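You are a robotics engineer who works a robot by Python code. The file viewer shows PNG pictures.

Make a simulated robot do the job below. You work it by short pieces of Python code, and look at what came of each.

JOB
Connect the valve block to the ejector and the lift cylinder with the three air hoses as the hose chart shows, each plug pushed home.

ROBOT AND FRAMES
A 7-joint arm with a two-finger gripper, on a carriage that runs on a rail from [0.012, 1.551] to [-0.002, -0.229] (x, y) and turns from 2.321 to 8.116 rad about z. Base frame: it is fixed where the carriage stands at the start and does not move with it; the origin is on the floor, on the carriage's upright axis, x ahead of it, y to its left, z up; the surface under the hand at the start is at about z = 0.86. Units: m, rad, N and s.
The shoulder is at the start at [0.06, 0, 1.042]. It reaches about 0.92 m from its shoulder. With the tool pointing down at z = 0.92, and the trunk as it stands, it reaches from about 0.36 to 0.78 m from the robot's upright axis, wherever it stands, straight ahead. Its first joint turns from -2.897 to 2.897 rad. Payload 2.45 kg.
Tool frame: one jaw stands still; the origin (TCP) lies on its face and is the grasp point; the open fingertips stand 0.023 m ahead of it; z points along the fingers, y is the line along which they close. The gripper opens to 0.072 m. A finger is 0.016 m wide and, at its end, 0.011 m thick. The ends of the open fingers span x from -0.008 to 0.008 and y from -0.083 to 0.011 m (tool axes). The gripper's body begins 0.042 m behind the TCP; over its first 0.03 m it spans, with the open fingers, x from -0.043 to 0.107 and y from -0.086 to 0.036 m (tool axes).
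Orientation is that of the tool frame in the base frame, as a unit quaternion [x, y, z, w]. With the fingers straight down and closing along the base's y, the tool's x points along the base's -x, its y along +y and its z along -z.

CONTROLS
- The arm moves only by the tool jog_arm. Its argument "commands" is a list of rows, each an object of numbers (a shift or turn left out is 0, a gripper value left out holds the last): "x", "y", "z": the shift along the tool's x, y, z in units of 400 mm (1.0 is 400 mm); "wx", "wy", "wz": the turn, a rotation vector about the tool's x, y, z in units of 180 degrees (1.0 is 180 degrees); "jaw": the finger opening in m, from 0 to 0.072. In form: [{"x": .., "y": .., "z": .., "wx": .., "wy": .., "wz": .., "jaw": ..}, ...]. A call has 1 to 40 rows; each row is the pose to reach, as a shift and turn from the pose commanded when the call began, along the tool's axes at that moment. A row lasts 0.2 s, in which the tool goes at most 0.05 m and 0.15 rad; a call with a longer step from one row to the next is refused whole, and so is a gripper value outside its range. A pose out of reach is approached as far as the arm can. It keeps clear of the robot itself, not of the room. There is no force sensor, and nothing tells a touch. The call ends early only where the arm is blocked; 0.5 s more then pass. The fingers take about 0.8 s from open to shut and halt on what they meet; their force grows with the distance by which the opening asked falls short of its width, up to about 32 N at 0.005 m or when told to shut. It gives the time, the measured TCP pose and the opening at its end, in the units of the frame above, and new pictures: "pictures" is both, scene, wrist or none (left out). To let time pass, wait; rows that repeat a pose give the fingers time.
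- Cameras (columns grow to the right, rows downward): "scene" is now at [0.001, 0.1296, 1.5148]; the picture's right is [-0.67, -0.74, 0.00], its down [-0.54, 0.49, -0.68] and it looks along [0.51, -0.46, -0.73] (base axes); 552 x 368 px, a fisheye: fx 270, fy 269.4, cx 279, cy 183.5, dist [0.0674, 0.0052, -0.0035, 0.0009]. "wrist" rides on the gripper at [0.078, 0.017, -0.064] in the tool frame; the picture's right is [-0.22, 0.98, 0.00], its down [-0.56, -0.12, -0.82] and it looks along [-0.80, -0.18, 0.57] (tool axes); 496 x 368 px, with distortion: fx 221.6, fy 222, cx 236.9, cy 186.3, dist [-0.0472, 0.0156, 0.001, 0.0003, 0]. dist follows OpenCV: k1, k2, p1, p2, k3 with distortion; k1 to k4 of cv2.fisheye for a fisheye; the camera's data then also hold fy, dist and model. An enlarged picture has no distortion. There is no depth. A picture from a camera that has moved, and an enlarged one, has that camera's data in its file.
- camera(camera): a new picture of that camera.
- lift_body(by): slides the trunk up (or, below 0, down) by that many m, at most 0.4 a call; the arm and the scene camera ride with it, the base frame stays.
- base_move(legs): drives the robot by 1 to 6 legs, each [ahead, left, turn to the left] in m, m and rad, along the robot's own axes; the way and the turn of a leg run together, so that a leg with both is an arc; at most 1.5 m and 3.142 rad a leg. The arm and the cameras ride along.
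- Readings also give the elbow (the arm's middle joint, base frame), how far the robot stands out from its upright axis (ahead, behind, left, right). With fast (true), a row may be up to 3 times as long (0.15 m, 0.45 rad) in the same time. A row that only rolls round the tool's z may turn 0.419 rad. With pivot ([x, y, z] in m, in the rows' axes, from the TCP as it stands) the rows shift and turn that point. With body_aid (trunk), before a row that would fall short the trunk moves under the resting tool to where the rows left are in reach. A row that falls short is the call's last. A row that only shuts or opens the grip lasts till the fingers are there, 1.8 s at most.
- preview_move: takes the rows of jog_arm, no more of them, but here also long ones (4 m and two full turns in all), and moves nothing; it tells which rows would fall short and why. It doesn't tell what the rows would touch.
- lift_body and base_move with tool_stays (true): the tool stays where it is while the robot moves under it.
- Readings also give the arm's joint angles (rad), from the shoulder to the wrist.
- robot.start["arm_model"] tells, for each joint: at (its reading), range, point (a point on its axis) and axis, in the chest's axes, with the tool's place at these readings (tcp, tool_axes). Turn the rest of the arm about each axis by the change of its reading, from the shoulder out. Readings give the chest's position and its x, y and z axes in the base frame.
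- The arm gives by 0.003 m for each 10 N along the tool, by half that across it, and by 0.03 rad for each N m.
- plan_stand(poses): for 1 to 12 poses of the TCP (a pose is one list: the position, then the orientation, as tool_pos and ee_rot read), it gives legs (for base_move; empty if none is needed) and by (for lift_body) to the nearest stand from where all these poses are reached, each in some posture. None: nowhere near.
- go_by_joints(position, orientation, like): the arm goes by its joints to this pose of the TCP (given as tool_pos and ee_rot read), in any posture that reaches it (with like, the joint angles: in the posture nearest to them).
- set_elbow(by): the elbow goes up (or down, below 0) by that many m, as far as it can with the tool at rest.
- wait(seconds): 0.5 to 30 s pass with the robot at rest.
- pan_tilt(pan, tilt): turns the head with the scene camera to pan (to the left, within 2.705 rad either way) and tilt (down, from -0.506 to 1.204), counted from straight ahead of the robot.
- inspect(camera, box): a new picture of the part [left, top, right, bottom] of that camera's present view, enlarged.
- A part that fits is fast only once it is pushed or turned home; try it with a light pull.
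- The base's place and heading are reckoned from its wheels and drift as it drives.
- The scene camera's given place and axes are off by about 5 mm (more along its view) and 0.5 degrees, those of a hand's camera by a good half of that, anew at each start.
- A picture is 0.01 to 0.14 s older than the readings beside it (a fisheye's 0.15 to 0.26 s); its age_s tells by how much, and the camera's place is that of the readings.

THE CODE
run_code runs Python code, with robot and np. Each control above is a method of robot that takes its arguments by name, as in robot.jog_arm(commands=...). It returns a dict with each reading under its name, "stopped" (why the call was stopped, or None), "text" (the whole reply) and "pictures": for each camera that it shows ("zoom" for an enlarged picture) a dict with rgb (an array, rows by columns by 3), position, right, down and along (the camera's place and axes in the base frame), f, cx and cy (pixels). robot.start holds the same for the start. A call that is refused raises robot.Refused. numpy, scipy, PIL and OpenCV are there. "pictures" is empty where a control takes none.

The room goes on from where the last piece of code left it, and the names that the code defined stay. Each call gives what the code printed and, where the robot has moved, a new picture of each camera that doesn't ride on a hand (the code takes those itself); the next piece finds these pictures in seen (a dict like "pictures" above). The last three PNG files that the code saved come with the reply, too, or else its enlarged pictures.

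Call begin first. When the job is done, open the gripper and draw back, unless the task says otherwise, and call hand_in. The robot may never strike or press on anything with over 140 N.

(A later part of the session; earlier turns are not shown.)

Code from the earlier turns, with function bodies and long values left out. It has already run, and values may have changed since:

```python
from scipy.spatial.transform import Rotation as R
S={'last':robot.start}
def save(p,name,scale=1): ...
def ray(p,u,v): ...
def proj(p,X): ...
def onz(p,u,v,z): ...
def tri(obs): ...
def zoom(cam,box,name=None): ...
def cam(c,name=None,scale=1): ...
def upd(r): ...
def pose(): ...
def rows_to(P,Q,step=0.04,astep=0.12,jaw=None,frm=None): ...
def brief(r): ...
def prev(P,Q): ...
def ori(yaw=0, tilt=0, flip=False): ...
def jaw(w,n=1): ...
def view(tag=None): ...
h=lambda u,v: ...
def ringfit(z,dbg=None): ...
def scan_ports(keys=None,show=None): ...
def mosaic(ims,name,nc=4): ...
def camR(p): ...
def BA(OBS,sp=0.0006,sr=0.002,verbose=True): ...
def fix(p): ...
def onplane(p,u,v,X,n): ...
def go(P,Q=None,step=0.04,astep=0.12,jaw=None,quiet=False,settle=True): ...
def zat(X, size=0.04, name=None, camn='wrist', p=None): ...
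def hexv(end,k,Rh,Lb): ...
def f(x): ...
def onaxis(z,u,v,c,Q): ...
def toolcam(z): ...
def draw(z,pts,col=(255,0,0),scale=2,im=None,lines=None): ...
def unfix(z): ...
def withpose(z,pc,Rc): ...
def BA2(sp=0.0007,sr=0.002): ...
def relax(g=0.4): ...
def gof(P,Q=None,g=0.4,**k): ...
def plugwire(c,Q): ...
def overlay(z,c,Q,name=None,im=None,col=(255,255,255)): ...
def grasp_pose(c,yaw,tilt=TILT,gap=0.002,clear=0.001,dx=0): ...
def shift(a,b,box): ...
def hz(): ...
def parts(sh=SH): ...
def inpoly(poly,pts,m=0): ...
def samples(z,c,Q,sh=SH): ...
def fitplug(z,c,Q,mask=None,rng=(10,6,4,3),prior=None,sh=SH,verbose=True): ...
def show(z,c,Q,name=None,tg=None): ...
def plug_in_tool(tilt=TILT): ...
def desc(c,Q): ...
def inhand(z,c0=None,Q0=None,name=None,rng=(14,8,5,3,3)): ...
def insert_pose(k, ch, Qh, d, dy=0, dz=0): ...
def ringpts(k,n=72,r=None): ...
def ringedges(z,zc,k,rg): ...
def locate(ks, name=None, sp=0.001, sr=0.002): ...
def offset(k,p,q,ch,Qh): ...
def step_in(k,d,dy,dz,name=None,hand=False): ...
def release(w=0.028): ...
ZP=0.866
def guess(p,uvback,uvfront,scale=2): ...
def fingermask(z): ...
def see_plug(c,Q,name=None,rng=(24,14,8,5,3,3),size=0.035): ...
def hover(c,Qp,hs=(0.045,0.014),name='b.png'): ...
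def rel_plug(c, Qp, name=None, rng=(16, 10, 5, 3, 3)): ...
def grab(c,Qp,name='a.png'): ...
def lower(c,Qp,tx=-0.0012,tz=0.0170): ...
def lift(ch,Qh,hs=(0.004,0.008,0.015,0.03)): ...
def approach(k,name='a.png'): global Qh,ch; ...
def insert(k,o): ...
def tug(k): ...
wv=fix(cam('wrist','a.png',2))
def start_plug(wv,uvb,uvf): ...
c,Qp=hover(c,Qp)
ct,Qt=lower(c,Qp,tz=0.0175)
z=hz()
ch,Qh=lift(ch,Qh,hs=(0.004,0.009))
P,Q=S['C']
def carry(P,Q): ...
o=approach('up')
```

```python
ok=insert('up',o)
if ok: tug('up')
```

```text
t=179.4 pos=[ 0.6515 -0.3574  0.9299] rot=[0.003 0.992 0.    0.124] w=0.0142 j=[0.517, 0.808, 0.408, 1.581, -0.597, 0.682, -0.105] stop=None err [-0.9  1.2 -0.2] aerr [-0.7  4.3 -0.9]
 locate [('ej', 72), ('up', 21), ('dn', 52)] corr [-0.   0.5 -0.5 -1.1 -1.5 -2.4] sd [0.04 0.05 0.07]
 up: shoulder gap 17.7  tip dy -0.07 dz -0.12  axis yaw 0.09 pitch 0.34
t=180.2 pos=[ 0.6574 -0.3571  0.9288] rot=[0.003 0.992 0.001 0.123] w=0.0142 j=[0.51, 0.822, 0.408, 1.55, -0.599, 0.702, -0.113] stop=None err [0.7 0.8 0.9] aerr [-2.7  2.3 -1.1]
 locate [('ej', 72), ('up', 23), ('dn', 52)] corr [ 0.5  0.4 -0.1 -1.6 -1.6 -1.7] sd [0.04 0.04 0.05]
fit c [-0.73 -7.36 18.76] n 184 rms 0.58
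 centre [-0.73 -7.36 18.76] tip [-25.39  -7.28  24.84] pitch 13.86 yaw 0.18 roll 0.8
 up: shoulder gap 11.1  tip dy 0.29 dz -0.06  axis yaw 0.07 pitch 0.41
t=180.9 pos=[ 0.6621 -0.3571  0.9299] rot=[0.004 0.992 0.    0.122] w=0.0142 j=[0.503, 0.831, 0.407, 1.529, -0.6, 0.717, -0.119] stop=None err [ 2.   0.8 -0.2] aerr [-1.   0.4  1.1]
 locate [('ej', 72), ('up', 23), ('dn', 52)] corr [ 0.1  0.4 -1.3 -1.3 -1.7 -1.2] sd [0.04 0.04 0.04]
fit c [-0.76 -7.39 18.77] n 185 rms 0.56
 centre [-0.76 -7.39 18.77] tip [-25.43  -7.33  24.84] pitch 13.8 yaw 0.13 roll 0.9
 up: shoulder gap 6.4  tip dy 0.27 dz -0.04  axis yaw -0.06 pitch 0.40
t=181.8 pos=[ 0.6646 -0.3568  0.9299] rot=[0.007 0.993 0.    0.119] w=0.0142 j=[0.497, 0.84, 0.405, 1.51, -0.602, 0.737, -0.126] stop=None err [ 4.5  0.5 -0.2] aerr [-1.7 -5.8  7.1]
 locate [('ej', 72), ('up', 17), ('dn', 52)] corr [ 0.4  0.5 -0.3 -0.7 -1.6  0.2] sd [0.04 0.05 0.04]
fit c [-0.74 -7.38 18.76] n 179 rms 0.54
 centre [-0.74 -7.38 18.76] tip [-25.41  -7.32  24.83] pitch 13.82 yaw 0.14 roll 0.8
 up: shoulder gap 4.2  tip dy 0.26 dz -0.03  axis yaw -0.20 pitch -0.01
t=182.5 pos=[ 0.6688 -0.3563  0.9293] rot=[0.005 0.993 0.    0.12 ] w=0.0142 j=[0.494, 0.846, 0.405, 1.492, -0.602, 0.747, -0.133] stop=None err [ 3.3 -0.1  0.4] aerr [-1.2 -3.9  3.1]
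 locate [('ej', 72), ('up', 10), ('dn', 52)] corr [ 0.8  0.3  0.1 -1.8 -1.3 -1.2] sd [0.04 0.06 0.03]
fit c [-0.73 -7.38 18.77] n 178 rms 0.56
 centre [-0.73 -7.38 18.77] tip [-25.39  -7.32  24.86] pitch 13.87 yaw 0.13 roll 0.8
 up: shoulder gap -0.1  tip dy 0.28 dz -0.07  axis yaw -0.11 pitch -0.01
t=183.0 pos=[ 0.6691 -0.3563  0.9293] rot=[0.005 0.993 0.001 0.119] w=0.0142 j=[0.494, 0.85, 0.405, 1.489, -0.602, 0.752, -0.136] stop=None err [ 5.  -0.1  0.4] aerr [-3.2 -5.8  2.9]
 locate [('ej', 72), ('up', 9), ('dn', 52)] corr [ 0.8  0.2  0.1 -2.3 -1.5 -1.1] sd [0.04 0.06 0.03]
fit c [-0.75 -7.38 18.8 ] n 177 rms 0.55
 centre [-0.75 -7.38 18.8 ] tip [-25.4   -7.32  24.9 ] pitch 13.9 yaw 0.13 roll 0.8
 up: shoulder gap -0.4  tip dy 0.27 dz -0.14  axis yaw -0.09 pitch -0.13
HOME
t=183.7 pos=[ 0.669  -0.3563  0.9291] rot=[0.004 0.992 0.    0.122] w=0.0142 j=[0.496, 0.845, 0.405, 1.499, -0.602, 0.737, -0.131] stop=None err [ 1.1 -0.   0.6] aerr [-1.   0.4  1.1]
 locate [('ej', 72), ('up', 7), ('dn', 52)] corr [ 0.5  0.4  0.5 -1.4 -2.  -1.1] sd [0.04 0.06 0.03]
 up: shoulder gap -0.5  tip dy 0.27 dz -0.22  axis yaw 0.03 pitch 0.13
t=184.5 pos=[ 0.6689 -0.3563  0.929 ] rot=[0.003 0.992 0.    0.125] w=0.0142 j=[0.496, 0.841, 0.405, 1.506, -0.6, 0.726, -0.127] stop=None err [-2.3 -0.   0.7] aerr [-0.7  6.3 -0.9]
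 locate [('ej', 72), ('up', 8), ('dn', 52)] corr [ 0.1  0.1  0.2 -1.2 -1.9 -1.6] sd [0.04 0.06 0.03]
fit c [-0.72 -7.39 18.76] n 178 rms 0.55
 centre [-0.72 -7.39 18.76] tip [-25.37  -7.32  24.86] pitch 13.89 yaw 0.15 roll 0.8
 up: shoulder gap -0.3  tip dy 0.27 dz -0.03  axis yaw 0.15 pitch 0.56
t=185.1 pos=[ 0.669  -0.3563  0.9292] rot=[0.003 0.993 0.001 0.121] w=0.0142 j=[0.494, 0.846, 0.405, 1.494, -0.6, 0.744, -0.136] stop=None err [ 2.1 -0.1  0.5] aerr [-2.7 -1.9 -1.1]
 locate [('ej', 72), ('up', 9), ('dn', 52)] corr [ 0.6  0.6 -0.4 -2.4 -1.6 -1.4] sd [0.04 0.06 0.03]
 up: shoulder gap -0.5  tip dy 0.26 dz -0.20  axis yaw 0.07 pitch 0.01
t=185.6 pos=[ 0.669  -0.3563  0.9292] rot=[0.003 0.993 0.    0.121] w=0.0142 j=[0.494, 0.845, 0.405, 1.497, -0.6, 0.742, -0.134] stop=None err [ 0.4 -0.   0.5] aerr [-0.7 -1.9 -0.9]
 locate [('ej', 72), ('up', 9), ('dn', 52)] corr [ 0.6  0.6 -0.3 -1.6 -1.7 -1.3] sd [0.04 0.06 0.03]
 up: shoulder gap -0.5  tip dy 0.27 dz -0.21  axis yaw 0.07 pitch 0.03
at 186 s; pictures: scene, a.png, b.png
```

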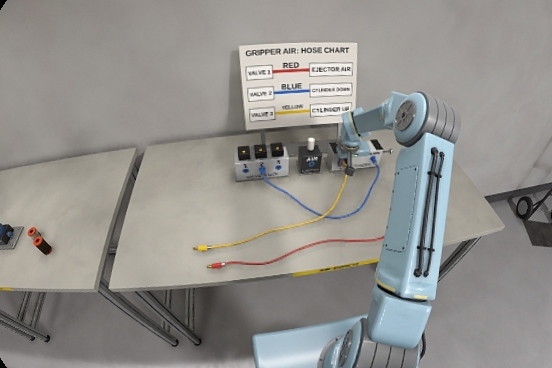

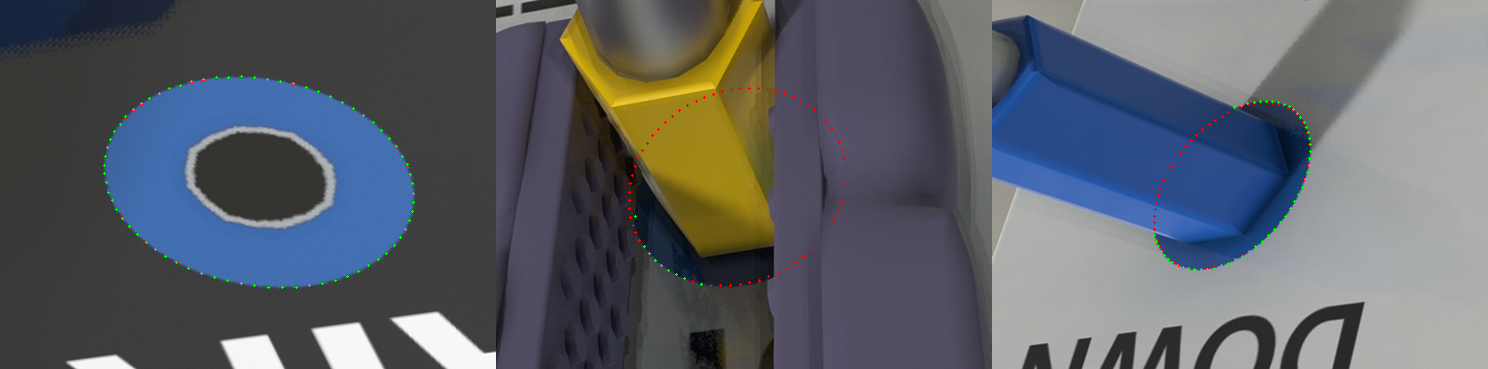

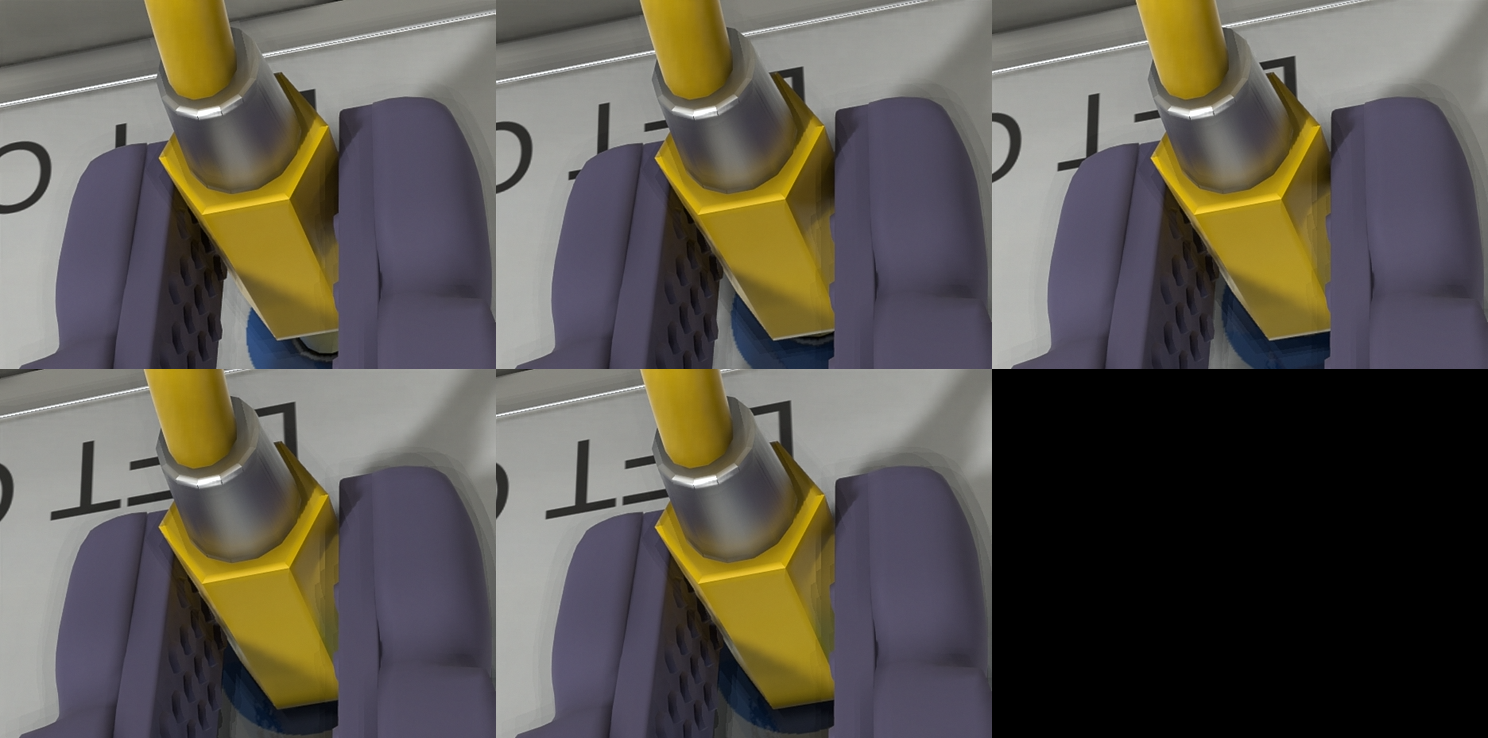

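```python
release()
gof([0.55,-0.25,1.03],ori(0,5))
sc=cam('scene'); print(onz(sc,201,247,ZP),onz(sc,194,248,ZP),onz(sc,209,246,ZP))
gof([0.46,0.0,1.0],ori(60,5))
prev([0.425,0.11,0.885],ori(95,14))
gof([0.435,0.09,0.965],ori(92,5))
wv=fix(cam('wrist','a.png',2))
```

```text
t=186.6 pos=[ 0.6691 -0.3568  0.9297] rot=[0.003 0.993 0.001 0.121] w=0.0283 j=[0.494, 0.845, 0.405, 1.497, -0.6, 0.742, -0.134] stop=None
t=189.1 pos=[ 0.6357 -0.3515  0.9794] rot=[0.003 0.993 0.    0.121] w=0.0283 j=[0.534, 0.71, 0.435, 1.606, -0.569, 0.77, -0.157] stop=None err [ 1.6 -0.8 -1.2] aerr [-0.7 -1.9 -0.9]
t=190.5 pos=[ 0.5507 -0.2492  1.0275] rot=[0.002 0.999 0.    0.044] w=0.0283 j=[0.44, 0.482, 0.483, 1.841, -0.548, 0.932, -0.054] stop=None err [-0.7 -0.8  2.5] aerr [-0.2  0.8  4. ]
[0.4303 0.1215 0.866 ] [0.4293 0.1418 0.866 ] [0.431  0.0984 0.866 ]
t=192.7 pos=[ 0.4593 -0.0014  0.9999] rot=[-0.502  0.864  0.019  0.037] w=0.0283 j=[0.115, 0.515, 0.764, 2.012, -0.698, 0.84, -0.349] stop=None err [0.7 1.4 0.1] aerr [ 5.8  1.7 -5.3]
every row is in reach
t=194.4 pos=[0.4352 0.0895 0.9634] rot=[ 0.718 -0.694 -0.032 -0.03 ] w=0.0283 j=[-0.056, 0.684, 0.836, 1.93, -0.869, 0.883, -0.607] stop=None err [-0.2  0.5  1.6] aerr [-0.5 -1.4  0.9]
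at 194 s; pictures: scene, a.png
```

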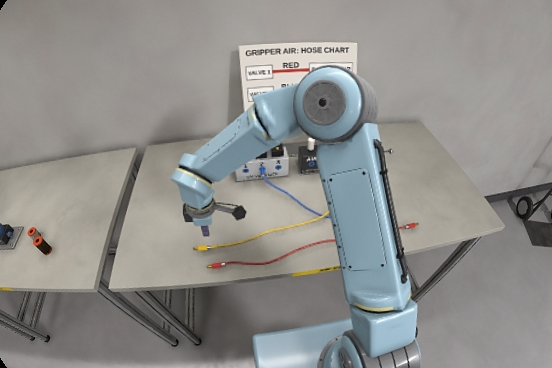

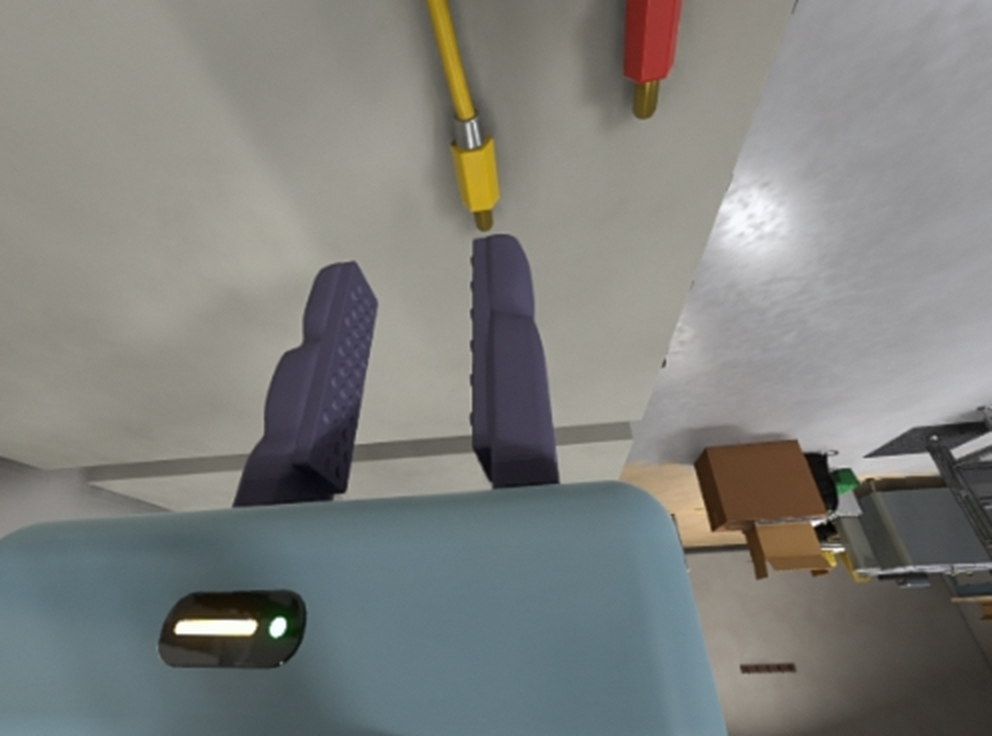

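```python
c,Qp=start_plug(wv,(472,142),(481,203))
c,Qp=hover(c,Qp)
ct,Qt=lower(c,Qp,tz=0.0173)
jaw(0.019); jaw(0.0,2)
z=hz(); ch,Qh=inhand(z,ct+[0,0.001,0],Qt)
ch,Qh=lift(ch,Qh,hs=(0.004,0.009,0.02))
```

```text
[0.4373 0.1163 0.866 ] 87.5037774219662 0.027220149115018234
fit c [437.52 117.17 865.38] n 249 rms 0.69
 ypr [88.4 -1.4  1.2]
t=195.4 pos=[0.4274 0.1138 0.9301] rot=[-0.692  0.711  0.085  0.088] w=0.0283 j=[-0.068, 0.742, 0.81, 1.993, -0.855, 0.597, -0.408] stop=None err [-0.  -0.9 -0.8] aerr [-1.   1.  -0.8]
fit c [436.86 117.94 866.48] n 288 rms 0.66
 ypr [88.6 -1.8  0.4]
t=196.2 pos=[0.4257 0.1131 0.899 ] rot=[-0.692  0.712  0.086  0.088] w=0.0283 j=[-0.122, 0.784, 0.733, 2.004, -0.892, 0.513, -0.34] stop=None err [ 1.   0.5 -0.7] aerr [-2.3 -0.6  3.3]
fit c [437.26 117.3  866.54] n 226 rms 0.55
 ypr [88.3 -0.4  0.1]
t=197.2 pos=[0.4275 0.1133 0.8885] rot=[-0.692  0.711  0.085  0.088] w=0.0283 j=[-0.136, 0.796, 0.712, 2.005, -0.902, 0.489, -0.325] stop=None err [-0.4 -0.2 -0.2] aerr [-1.   1.  -2.7]
fit c [ 0.85 -9.63 23.67] n 216 rms 0.48
 centre [ 0.85 -9.63 23.67] tip [-23.8   -9.75  29.79] pitch 13.96 yaw -0.26 roll -0.2
 last step [ 1.  -0.5 -6.7]
t=198.2 pos=[0.4286 0.1114 0.8836] rot=[-0.692  0.711  0.087  0.09 ] w=0.0283 j=[-0.141, 0.803, 0.698, 2.009, -0.908, 0.473, -0.314] stop=None err [-0.4  1.2 -2. ] aerr [-6.6  1.  -2.7]
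fit c [-1.68 -9.33 19.05] n 195 rms 0.68
 centre [-1.68 -9.33 19.05] tip [-26.32  -9.33  25.21] pitch 14.02 yaw -0.0 roll -0.4
t=198.8 pos=[0.4286 0.1114 0.8837] rot=[-0.692  0.711  0.086  0.09 ] w=0.0184 j=[-0.141, 0.803, 0.698, 2.009, -0.909, 0.471, -0.312] stop=None
t=199.8 pos=[0.4288 0.1116 0.8836] rot=[-0.693  0.711  0.083  0.088] w=0.0144 j=[-0.145, 0.801, 0.696, 2.007, -0.909, 0.48, -0.314] stop=None
fit c [-1.63 -7.42 19.11] n 181 rms 0.56
 centre [-1.63 -7.42 19.11] tip [-26.31  -7.13  25.11] pitch 13.66 yaw 0.65 roll 0.3
t=200.5 pos=[0.4274 0.1125 0.8868] rot=[-0.693  0.711  0.083  0.087] w=0.0144 j=[-0.141, 0.799, 0.702, 2.005, -0.906, 0.489, -0.323] stop=None err [ 0.8  0.1 -1.2] aerr [ 3.4  2.5 -3.9]
fit c [-1.63 -7.42 19.11] n 181 rms 0.53
 centre [-1.63 -7.42 19.11] tip [-26.31  -7.15  25.11] pitch 13.66 yaw 0.62 roll 0.2
t=201.2 pos=[0.4285 0.1121 0.8918] rot=[-0.693  0.711  0.083  0.087] w=0.0144 j=[-0.134, 0.792, 0.712, 2.005, -0.899, 0.499, -0.332] stop=None err [-0.3  0.5 -1.2] aerr [ 3.4  2.5 -3.9]
fit c [-1.63 -7.41 19.1 ] n 181 rms 0.55
 centre [-1.63 -7.41 19.1 ] tip [-26.31  -7.14  25.1 ] pitch 13.66 yaw 0.62 roll 0.2
t=202.3 pos=[0.4279 0.112  0.9033] rot=[-0.693  0.71   0.083  0.087] w=0.0144 j=[-0.117, 0.775, 0.738, 2.002, -0.883, 0.527, -0.358] stop=None err [ 0.3  0.6 -1.7] aerr [ 3.2  2.6 -5.3]
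fit c [-1.69 -7.43 19.16] n 181 rms 0.59
 centre [-1.69 -7.43 19.16] tip [-26.37  -7.15  25.15] pitch 13.64 yaw 0.63 roll 0.2
at 202 s; pictures: scene, b.png, a.png
```

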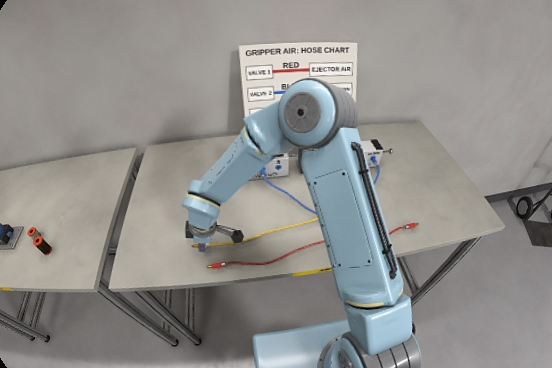

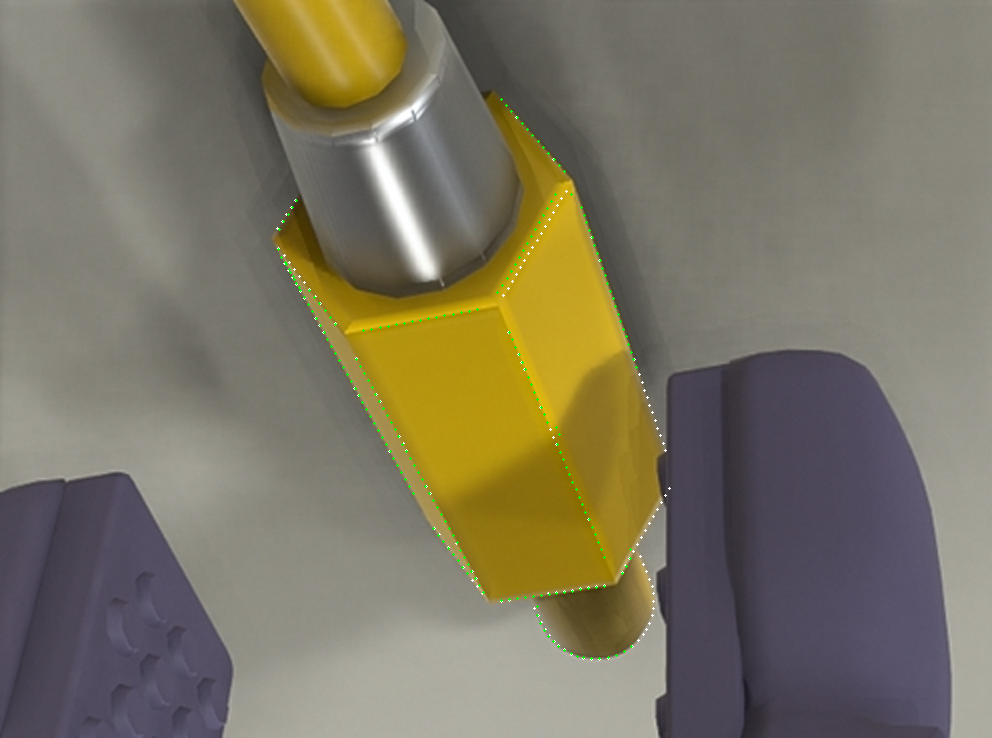

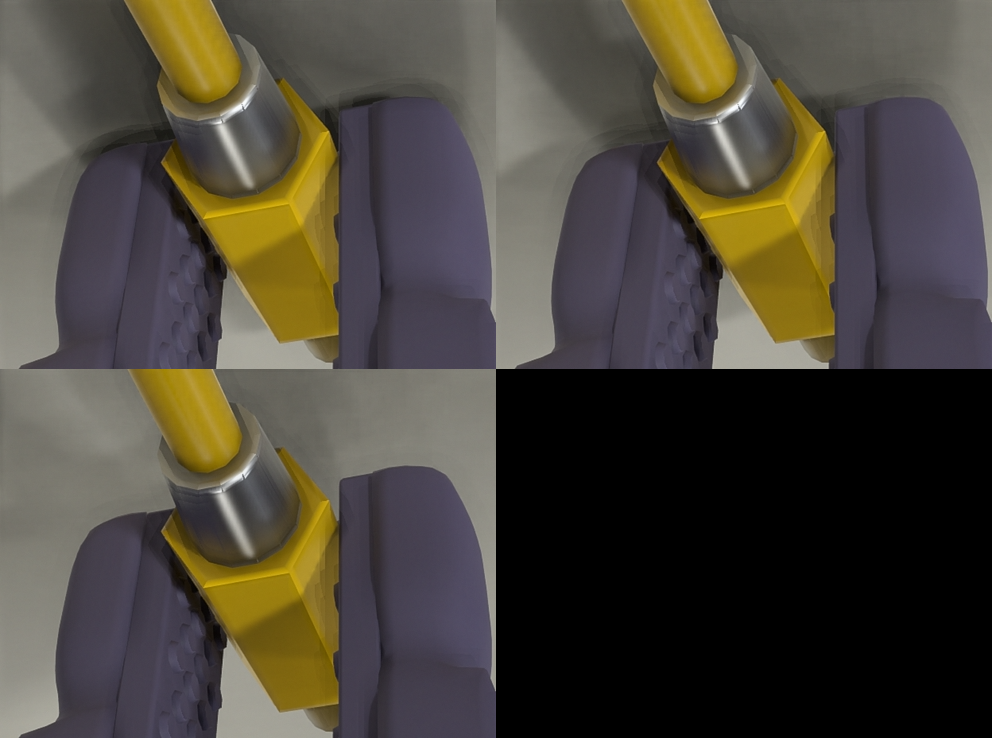

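```python
carry([0.50,0.04,0.95],ori(55,14))
carry([0.58,-0.06,0.965],ori(18,14))
carry([0.615,-0.135,0.955],ori(0,14))
cam('wrist','c.png',2)
o=approach('v3'); cam('wrist','b.png',2);
```

```text
t=205.0 pos=[0.5002 0.041  0.9508] rot=[-0.458  0.881  0.056  0.108] w=0.0144 j=[0.0, 0.653, 0.656, 1.955, -0.757, 0.565, -0.075] stop=None err [-0.2 -1.  -0.8] aerr [ 0.6 -0.1  1.1]
t=207.7 pos=[ 0.5787 -0.0618  0.9651] rot=[-0.159  0.98   0.02   0.119] w=0.0144 j=[0.037, 0.625, 0.438, 1.834, -0.651, 0.616, 0.222] stop=None err [ 1.3  1.8 -0.1] aerr [-0.5 -2.8 -7.7]
t=209.6 pos=[ 0.6155 -0.1346  0.9551] rot=[-0.001  0.993  0.002  0.121] w=0.0144 j=[0.068, 0.66, 0.312, 1.763, -0.609, 0.63, 0.356] stop=None err [-0.5 -0.4 -0.1] aerr [-3.7 -1.8 -2.5]
t=210.7 pos=[ 0.6256 -0.1308  0.9315] rot=[0.003 0.993 0.    0.12 ] w=0.0144 j=[0.059, 0.717, 0.307, 1.737, -0.648, 0.6, 0.412] stop=None err [-0.7 -0.9 -1.5] aerr [-0.7  2.4 -0.9]
fit c [-1.67 -7.5  19.3 ] n 181 rms 0.55
 centre [-1.67 -7.5  19.3 ] tip [-26.3   -7.25  25.47] pitch 14.07 yaw 0.56 roll 0.4
t=211.9 pos=[ 0.642  -0.132   0.9297] rot=[0.003 0.993 0.    0.12 ] w=0.0144 j=[0.061, 0.75, 0.312, 1.67, -0.648, 0.641, 0.377] stop=None err [-0.3  0.3  0.4] aerr [-0.8 -5.1 -0.9]
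t=213.0 pos=[ 0.6478 -0.1323  0.9295] rot=[ 0.002  0.992 -0.001  0.125] w=0.0144 j=[0.059, 0.757, 0.311, 1.653, -0.651, 0.642, 0.372] stop=None err [-0.1  0.5  0.6] aerr [ 1.5  5.1 -2.6]
 locate [('v1', 72), ('v2', 40), ('v3', 19), ('ej', 67)] corr [ 0.6 -0.  -0.4 -0.7 -3.3 -1.2] sd [0.04 0.04 0.07]
 v3: shoulder gap 21.3  tip dy -0.18 dz 0.16  axis yaw 0.57 pitch 0.56
at 213 s; pictures: scene, c.png, a.png, b.png
```

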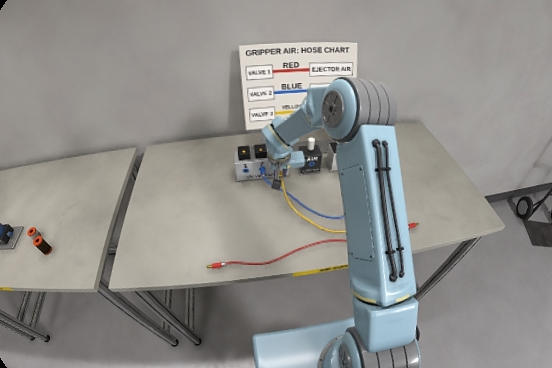

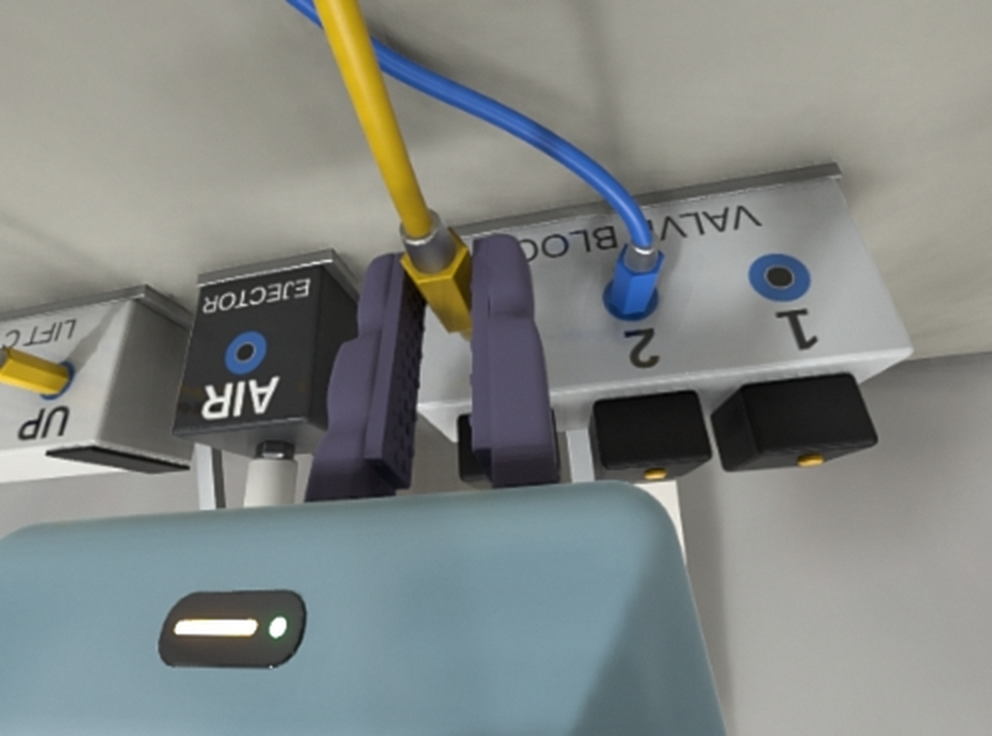

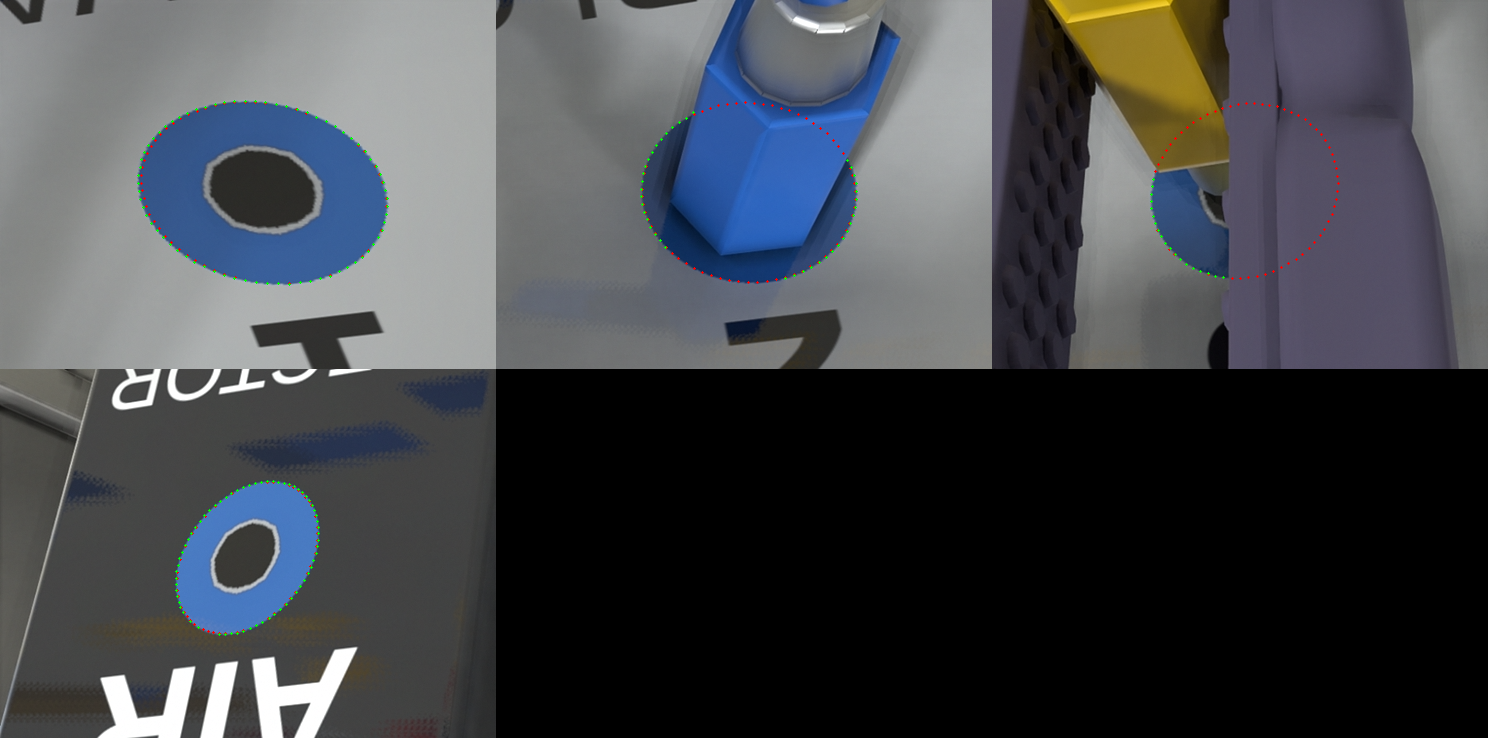

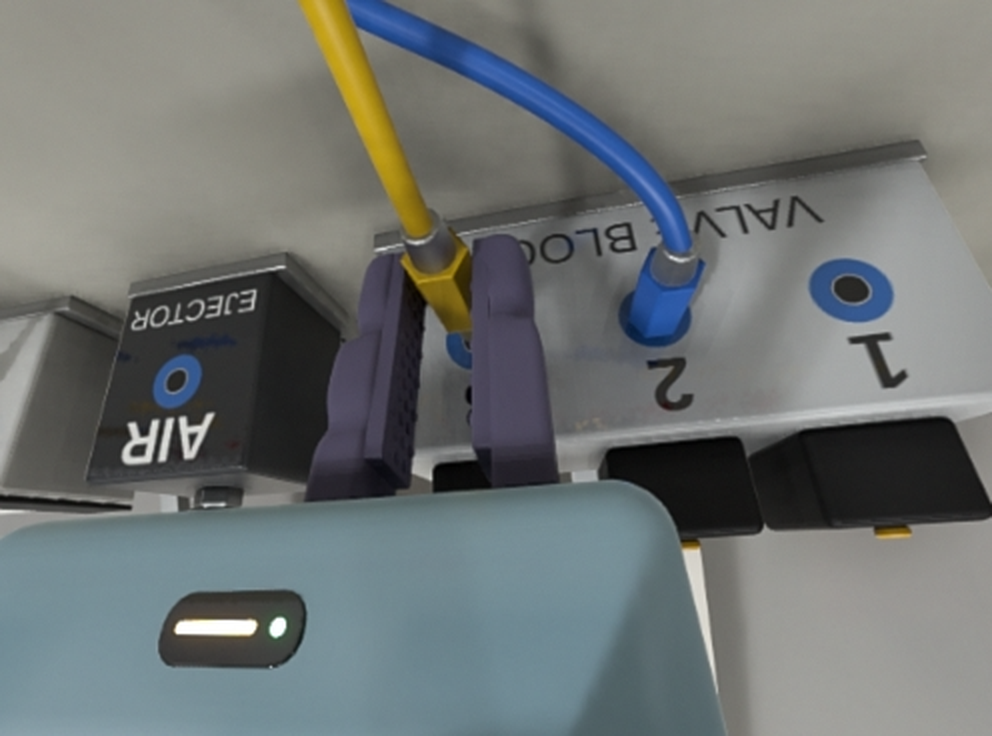

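```python
ok=insert('v3',o)
if ok: tug('v3')
```

```text
t=213.7 pos=[ 0.6514 -0.1321  0.931 ] rot=[ 0.002  0.992 -0.001  0.125] w=0.0144 j=[0.059, 0.763, 0.311, 1.639, -0.651, 0.651, 0.365] stop=None err [-0.2  0.7 -0.9] aerr [ 1.5  5.1 -2.6]
 locate [('v1', 72), ('v2', 39), ('v3', 20), ('ej', 70)] corr [ 0.2  0.4 -0.4 -1.2 -3.7 -1.5] sd [0.04 0.04 0.07]
 v3: shoulder gap 18.1  tip dy -0.14 dz 0.54  axis yaw 0.58 pitch 0.52
t=214.6 pos=[ 0.6595 -0.132   0.9295] rot=[0.004 0.992 0.    0.124] w=0.0144 j=[0.059, 0.78, 0.314, 1.607, -0.651, 0.674, 0.347] stop=None err [-0.8  0.5  0.6] aerr [-1.   3.1  1.1]
 locate [('v1', 72), ('v2', 51), ('v3', 23), ('ej', 69)] corr [-0.2  0.7 -0.1 -1.5 -3.8  0.9] sd [0.04 0.03 0.05]
fit c [-1.63 -7.41 19.11] n 181 rms 0.54
 centre [-1.63 -7.41 19.11] tip [-26.3   -7.13  25.15] pitch 13.75 yaw 0.63 roll 0.3
 v3: shoulder gap 11.1  tip dy 0.15 dz -0.24  axis yaw 0.61 pitch 0.70
t=215.3 pos=[ 0.6634 -0.1324  0.9288] rot=[0.004 0.992 0.    0.124] w=0.0144 j=[0.059, 0.791, 0.314, 1.583, -0.651, 0.689, 0.335] stop=None err [1.3 0.9 1.3] aerr [-1.   3.1  1.1]
 locate [('v1', 72), ('v2', 53), ('v3', 22), ('ej', 72)] corr [ 0.7  0.8 -0.1 -1.1 -4.7 -0.9] sd [0.04 0.03 0.04]
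fit c [-1.64 -7.42 19.09] n 179 rms 0.5
 centre [-1.64 -7.42 19.09] tip [-26.31  -7.16  25.1 ] pitch 13.68 yaw 0.58 roll 0.3
 v3: shoulder gap 5.8  tip dy 0.15 dz -0.20  axis yaw 0.52 pitch 0.75
t=216.0 pos=[ 0.6656 -0.1321  0.9296] rot=[ 0.007  0.993 -0.002  0.12 ] w=0.0144 j=[0.056, 0.799, 0.314, 1.564, -0.649, 0.71, 0.326] stop=None err [4.1 0.6 0.5] aerr [ 2.2 -5.1  7.6]
 locate [('v1', 72), ('v2', 52), ('v3', 20), ('ej', 72)] corr [-0.   0.4  0.1  0.  -4.7  1.2] sd [0.04 0.03 0.04]
fit c [-1.58 -7.41 19.05] n 177 rms 0.47
 centre [-1.58 -7.41 19.05] tip [-26.26  -7.22  25.06] pitch 13.69 yaw 0.45 roll 0.3
 v3: shoulder gap 3.9  tip dy 0.17 dz -0.17  axis yaw 0.09 pitch 0.38
t=216.8 pos=[ 0.6703 -0.1322  0.9309] rot=[ 0.007  0.993 -0.002  0.121] w=0.0144 j=[0.054, 0.805, 0.314, 1.552, -0.651, 0.716, 0.323] stop=None err [ 2.4  0.6 -0.8] aerr [ 2.2 -3.1  7.6]
 locate [('v1', 72), ('v2', 52), ('v3', 10), ('ej', 72)] corr [-0.   0.6 -1.2 -0.3 -4.5 -0.7] sd [0.03 0.03 0.03]
fit c [-1.58 -7.42 19.07] n 173 rms 0.48
 centre [-1.58 -7.42 19.07] tip [-26.26  -7.26  25.1 ] pitch 13.73 yaw 0.38 roll 0.3
 v3: shoulder gap 0.3  tip dy 0.13 dz -0.20  axis yaw -0.07 pitch 0.38
t=217.3 pos=[ 0.669  -0.132   0.9301] rot=[ 0.007  0.993 -0.003  0.12 ] w=0.0144 j=[0.054, 0.808, 0.314, 1.545, -0.651, 0.721, 0.319] stop=None err [5.7 0.4 0. ] aerr [ 4.2 -5.1  7.8]
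 locate [('v1', 72), ('v2', 52), ('v3', 5), ('ej', 72)] corr [ 0.8  0.9 -0.3  1.1 -4.8 -0.5] sd [0.04 0.04 0.03]
fit c [-1.61 -7.44 19.11] n 174 rms 0.48
 centre [-1.61 -7.44 19.11] tip [-26.28  -7.27  25.15] pitch 13.76 yaw 0.37 roll 0.3
 v3: shoulder gap -0.5  tip dy 0.13 dz -0.25  axis yaw -0.10 pitch 0.30
t=217.8 pos=[ 0.669  -0.1319  0.9302] rot=[ 0.007  0.993 -0.003  0.119] w=0.0144 j=[0.054, 0.81, 0.314, 1.541, -0.651, 0.728, 0.316] stop=None err [ 7.7  0.3 -0.1] aerr [ 4.2 -7.1  7.8]
 locate [('v1', 72), ('v2', 52), ('v3', 7), ('ej', 72)] corr [ 0.7  0.  -0.7  0.9 -4.5 -1.4] sd [0.04 0.03 0.03]
fit c [-1.6  -7.44 19.12] n 174 rms 0.48
 centre [-1.6  -7.44 19.12] tip [-26.27  -7.29  25.17] pitch 13.78 yaw 0.35 roll 0.3
 v3: shoulder gap -0.5  tip dy 0.10 dz -0.29  axis yaw -0.17 pitch 0.13
HOME
t=218.5 pos=[ 0.6689 -0.1321  0.93  ] rot=[ 0.005  0.992 -0.001  0.123] w=0.0144 j=[0.056, 0.805, 0.312, 1.553, -0.649, 0.709, 0.323] stop=None err [1.8 0.5 0.1] aerr [0.8 1.1 3.4]
 locate [('v1', 72), ('v2', 53), ('v3', 4), ('ej', 72)] corr [ 0.6  0.7 -0.9 -0.8 -4.7 -1.3] sd [0.04 0.04 0.03]
 v3: shoulder gap -0.6  tip dy 0.15 dz -0.52  axis yaw 0.26 pitch 0.31
t=219.2 pos=[ 0.6686 -0.1321  0.9297] rot=[ 0.004  0.992 -0.001  0.127] w=0.0144 j=[0.054, 0.798, 0.309, 1.566, -0.651, 0.689, 0.333] stop=None err [-1.4  0.6  0.4] aerr [1.  9.1 1.4]
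 locate [('v1', 72), ('v2', 53), ('v3', 12), ('ej', 72)] corr [ 0.7  0.3 -0.9 -1.2 -4.7 -0.2] sd [0.03 0.03 0.03]
fit c [-1.6  -7.42 19.09] n 174 rms 0.48
 centre [-1.6  -7.42 19.09] tip [-26.27  -7.26  25.12] pitch 13.73 yaw 0.36 roll 0.3
 v3: shoulder gap -0.5  tip dy 0.15 dz -0.15  axis yaw 0.27 pitch 1.18
t=219.9 pos=[ 0.6688 -0.1321  0.93  ] rot=[ 0.005  0.992 -0.002  0.123] w=0.0144 j=[0.054, 0.805, 0.311, 1.553, -0.649, 0.709, 0.323] stop=None err [2.9 0.5 0.1] aerr [2.7 1.1 3.6]
 locate [('v1', 72), ('v2', 53), ('v3', 5), ('ej', 72)] corr [ 1.2  0.3 -0.6 -0.6 -4.6 -1.3] sd [0.03 0.04 0.03]
 v3: shoulder gap -0.6  tip dy 0.15 dz -0.53  axis yaw 0.26 pitch 0.33
t=220.4 pos=[ 0.6688 -0.1321  0.93  ] rot=[ 0.005  0.992 -0.002  0.124] w=0.0144 j=[0.054, 0.803, 0.311, 1.555, -0.649, 0.707, 0.323] stop=None err [1.2 0.5 0.1] aerr [2.8 3.1 3.6]
 locate [('v1', 72), ('v2', 53), ('v3', 6), ('ej', 72)] corr [ 1.2  0.2 -0.6 -0.4 -4.3 -1.3] sd [0.03 0.03 0.03]
 v3: shoulder gap -0.6  tip dy 0.15 dz -0.52  axis yaw 0.27 pitch 0.38
at 220 s; pictures: scene, a.png, b.png
```

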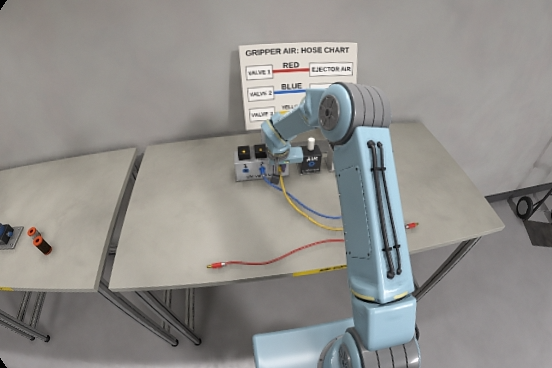

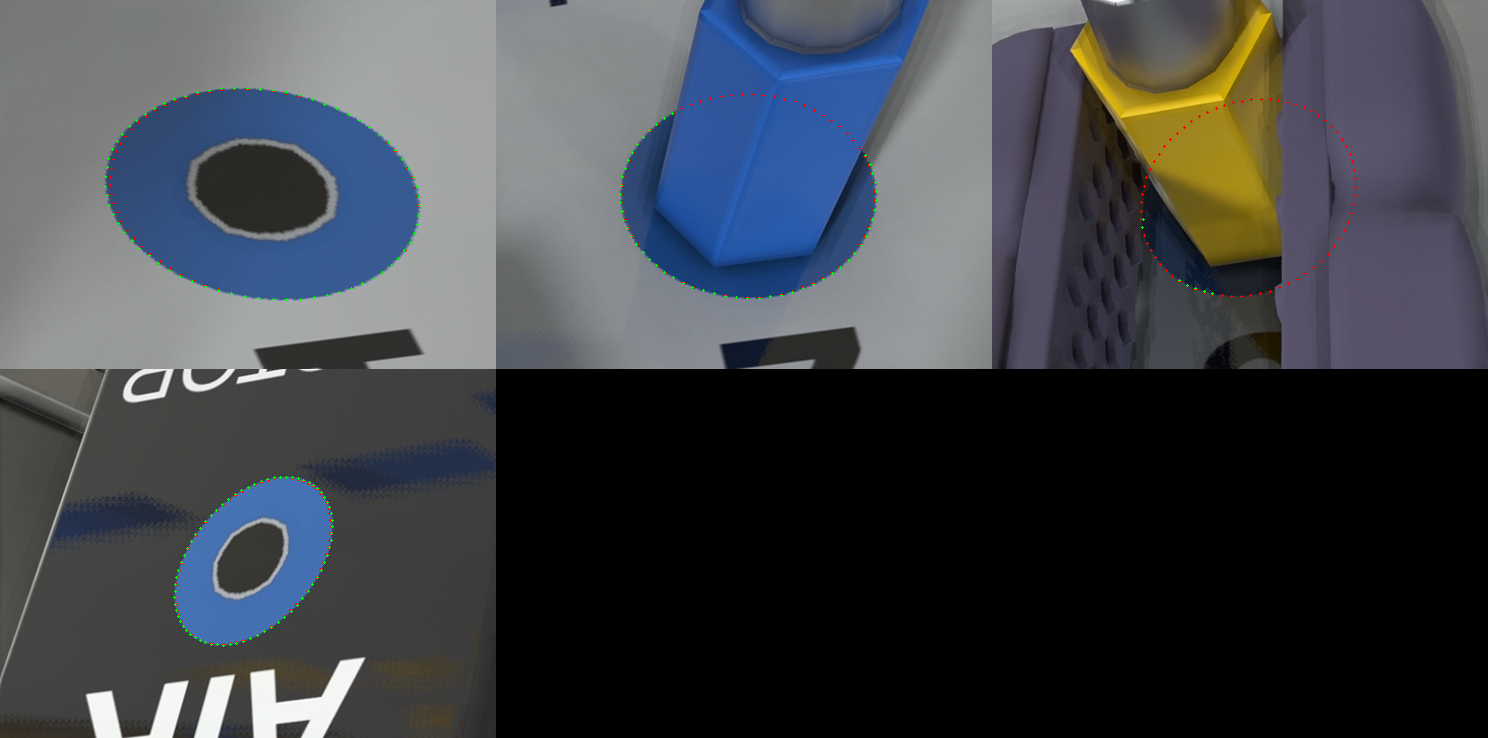

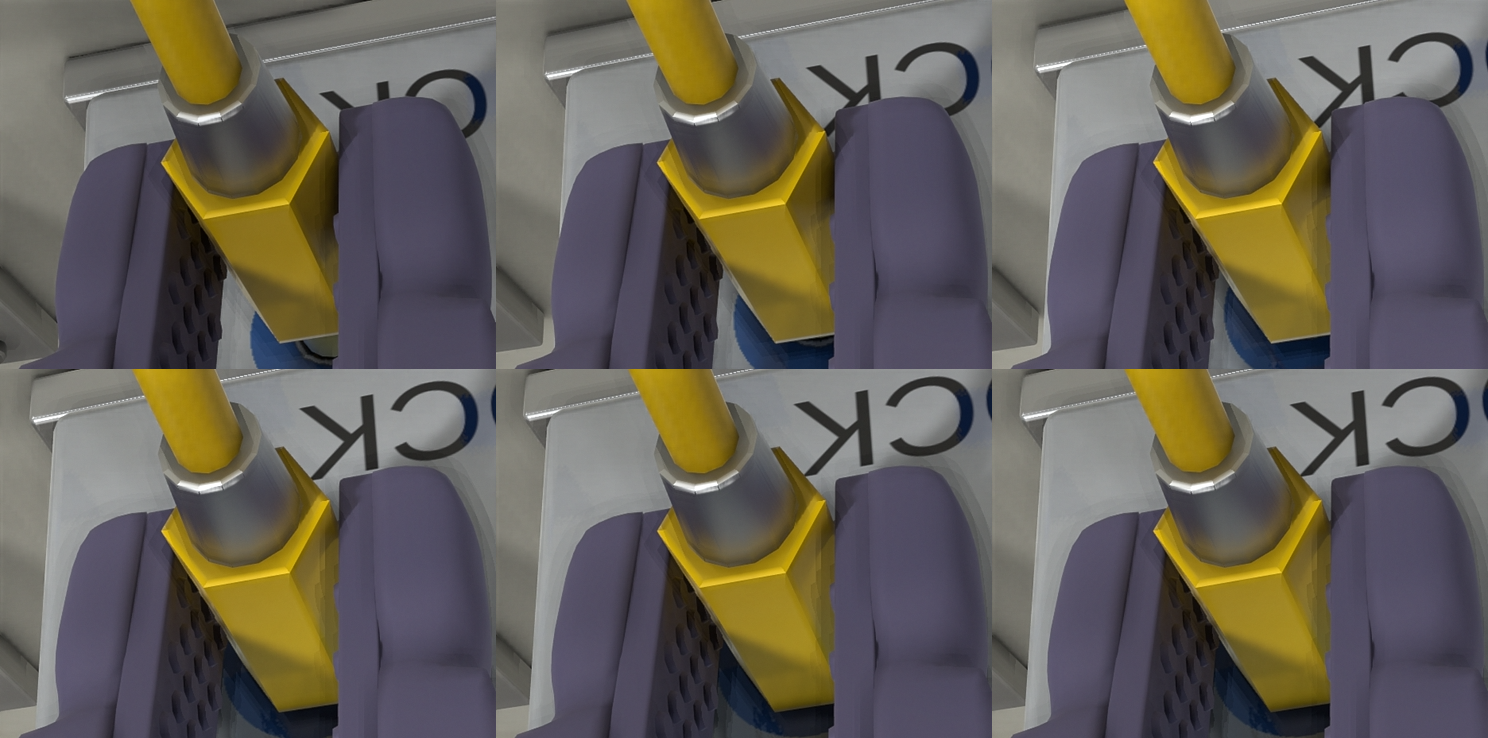

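```python
release()
gof([0.57,-0.2,1.04],ori(0,5))
gof([0.45,-0.50,1.15],ori(-30,0))
sz4=zoom('scene',[170,120,430,290]); save(sz4,'a.png',1.8)
gof([0.41,-0.50,1.0],ori(-70,5))
gof([0.412,-0.495,0.965],ori(-85,5))
wv=fix(cam('wrist','b.png',2))
```

```text
t=221.2 pos=[ 0.6693 -0.1317  0.9302] rot=[ 0.004  0.992 -0.001  0.124] w=0.0284 j=[0.056, 0.803, 0.312, 1.553, -0.648, 0.705, 0.321] stop=None
t=224.0 pos=[ 0.6371 -0.1276  0.9783] rot=[ 0.005  0.992 -0.002  0.124] w=0.0284 j=[0.066, 0.668, 0.333, 1.656, -0.621, 0.742, 0.312] stop=None err [0.8 0.1 0.3] aerr [2.8 3.1 3.6]
t=225.1 pos=[ 0.5697 -0.2007  1.0395] rot=[0.001 0.999 0.001 0.045] w=0.0284 j=[0.286, 0.492, 0.422, 1.766, -0.532, 0.99, -0.01] stop=None err [0.3 0.7 0.5] aerr [-2.1  2.8  1.9]
t=227.5 pos=[ 0.4509 -0.4994  1.1501] rot=[0.257 0.966 0.    0.001] w=0.0284 j=[0.801, 0.349, 0.229, 1.595, -0.492, 1.428, -0.447] stop=None err [-0.9 -0.6 -0.1] aerr [ 0.5  1.9 -3.6]
t=229.1 pos=[ 0.4095 -0.5014  1.0007] rot=[ 0.574  0.818 -0.024  0.037] w=0.0284 j=[0.728, 0.415, 0.068, 1.998, -0.311, 0.764, 0.445] stop=None err [ 0.5  1.4 -0.7] aerr [-0.3  3.3  1.9]
t=230.2 pos=[ 0.4122 -0.4952  0.9652] rot=[ 0.676  0.736 -0.032  0.032] w=0.0284 j=[0.623, 0.48, -0.031, 2.028, -0.272, 0.672, 0.742] stop=None err [-0.2  0.2 -0.2] aerr [ 3.5 -3.6  2.5]
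at 230 s; pictures: scene, a.png, b.png
```

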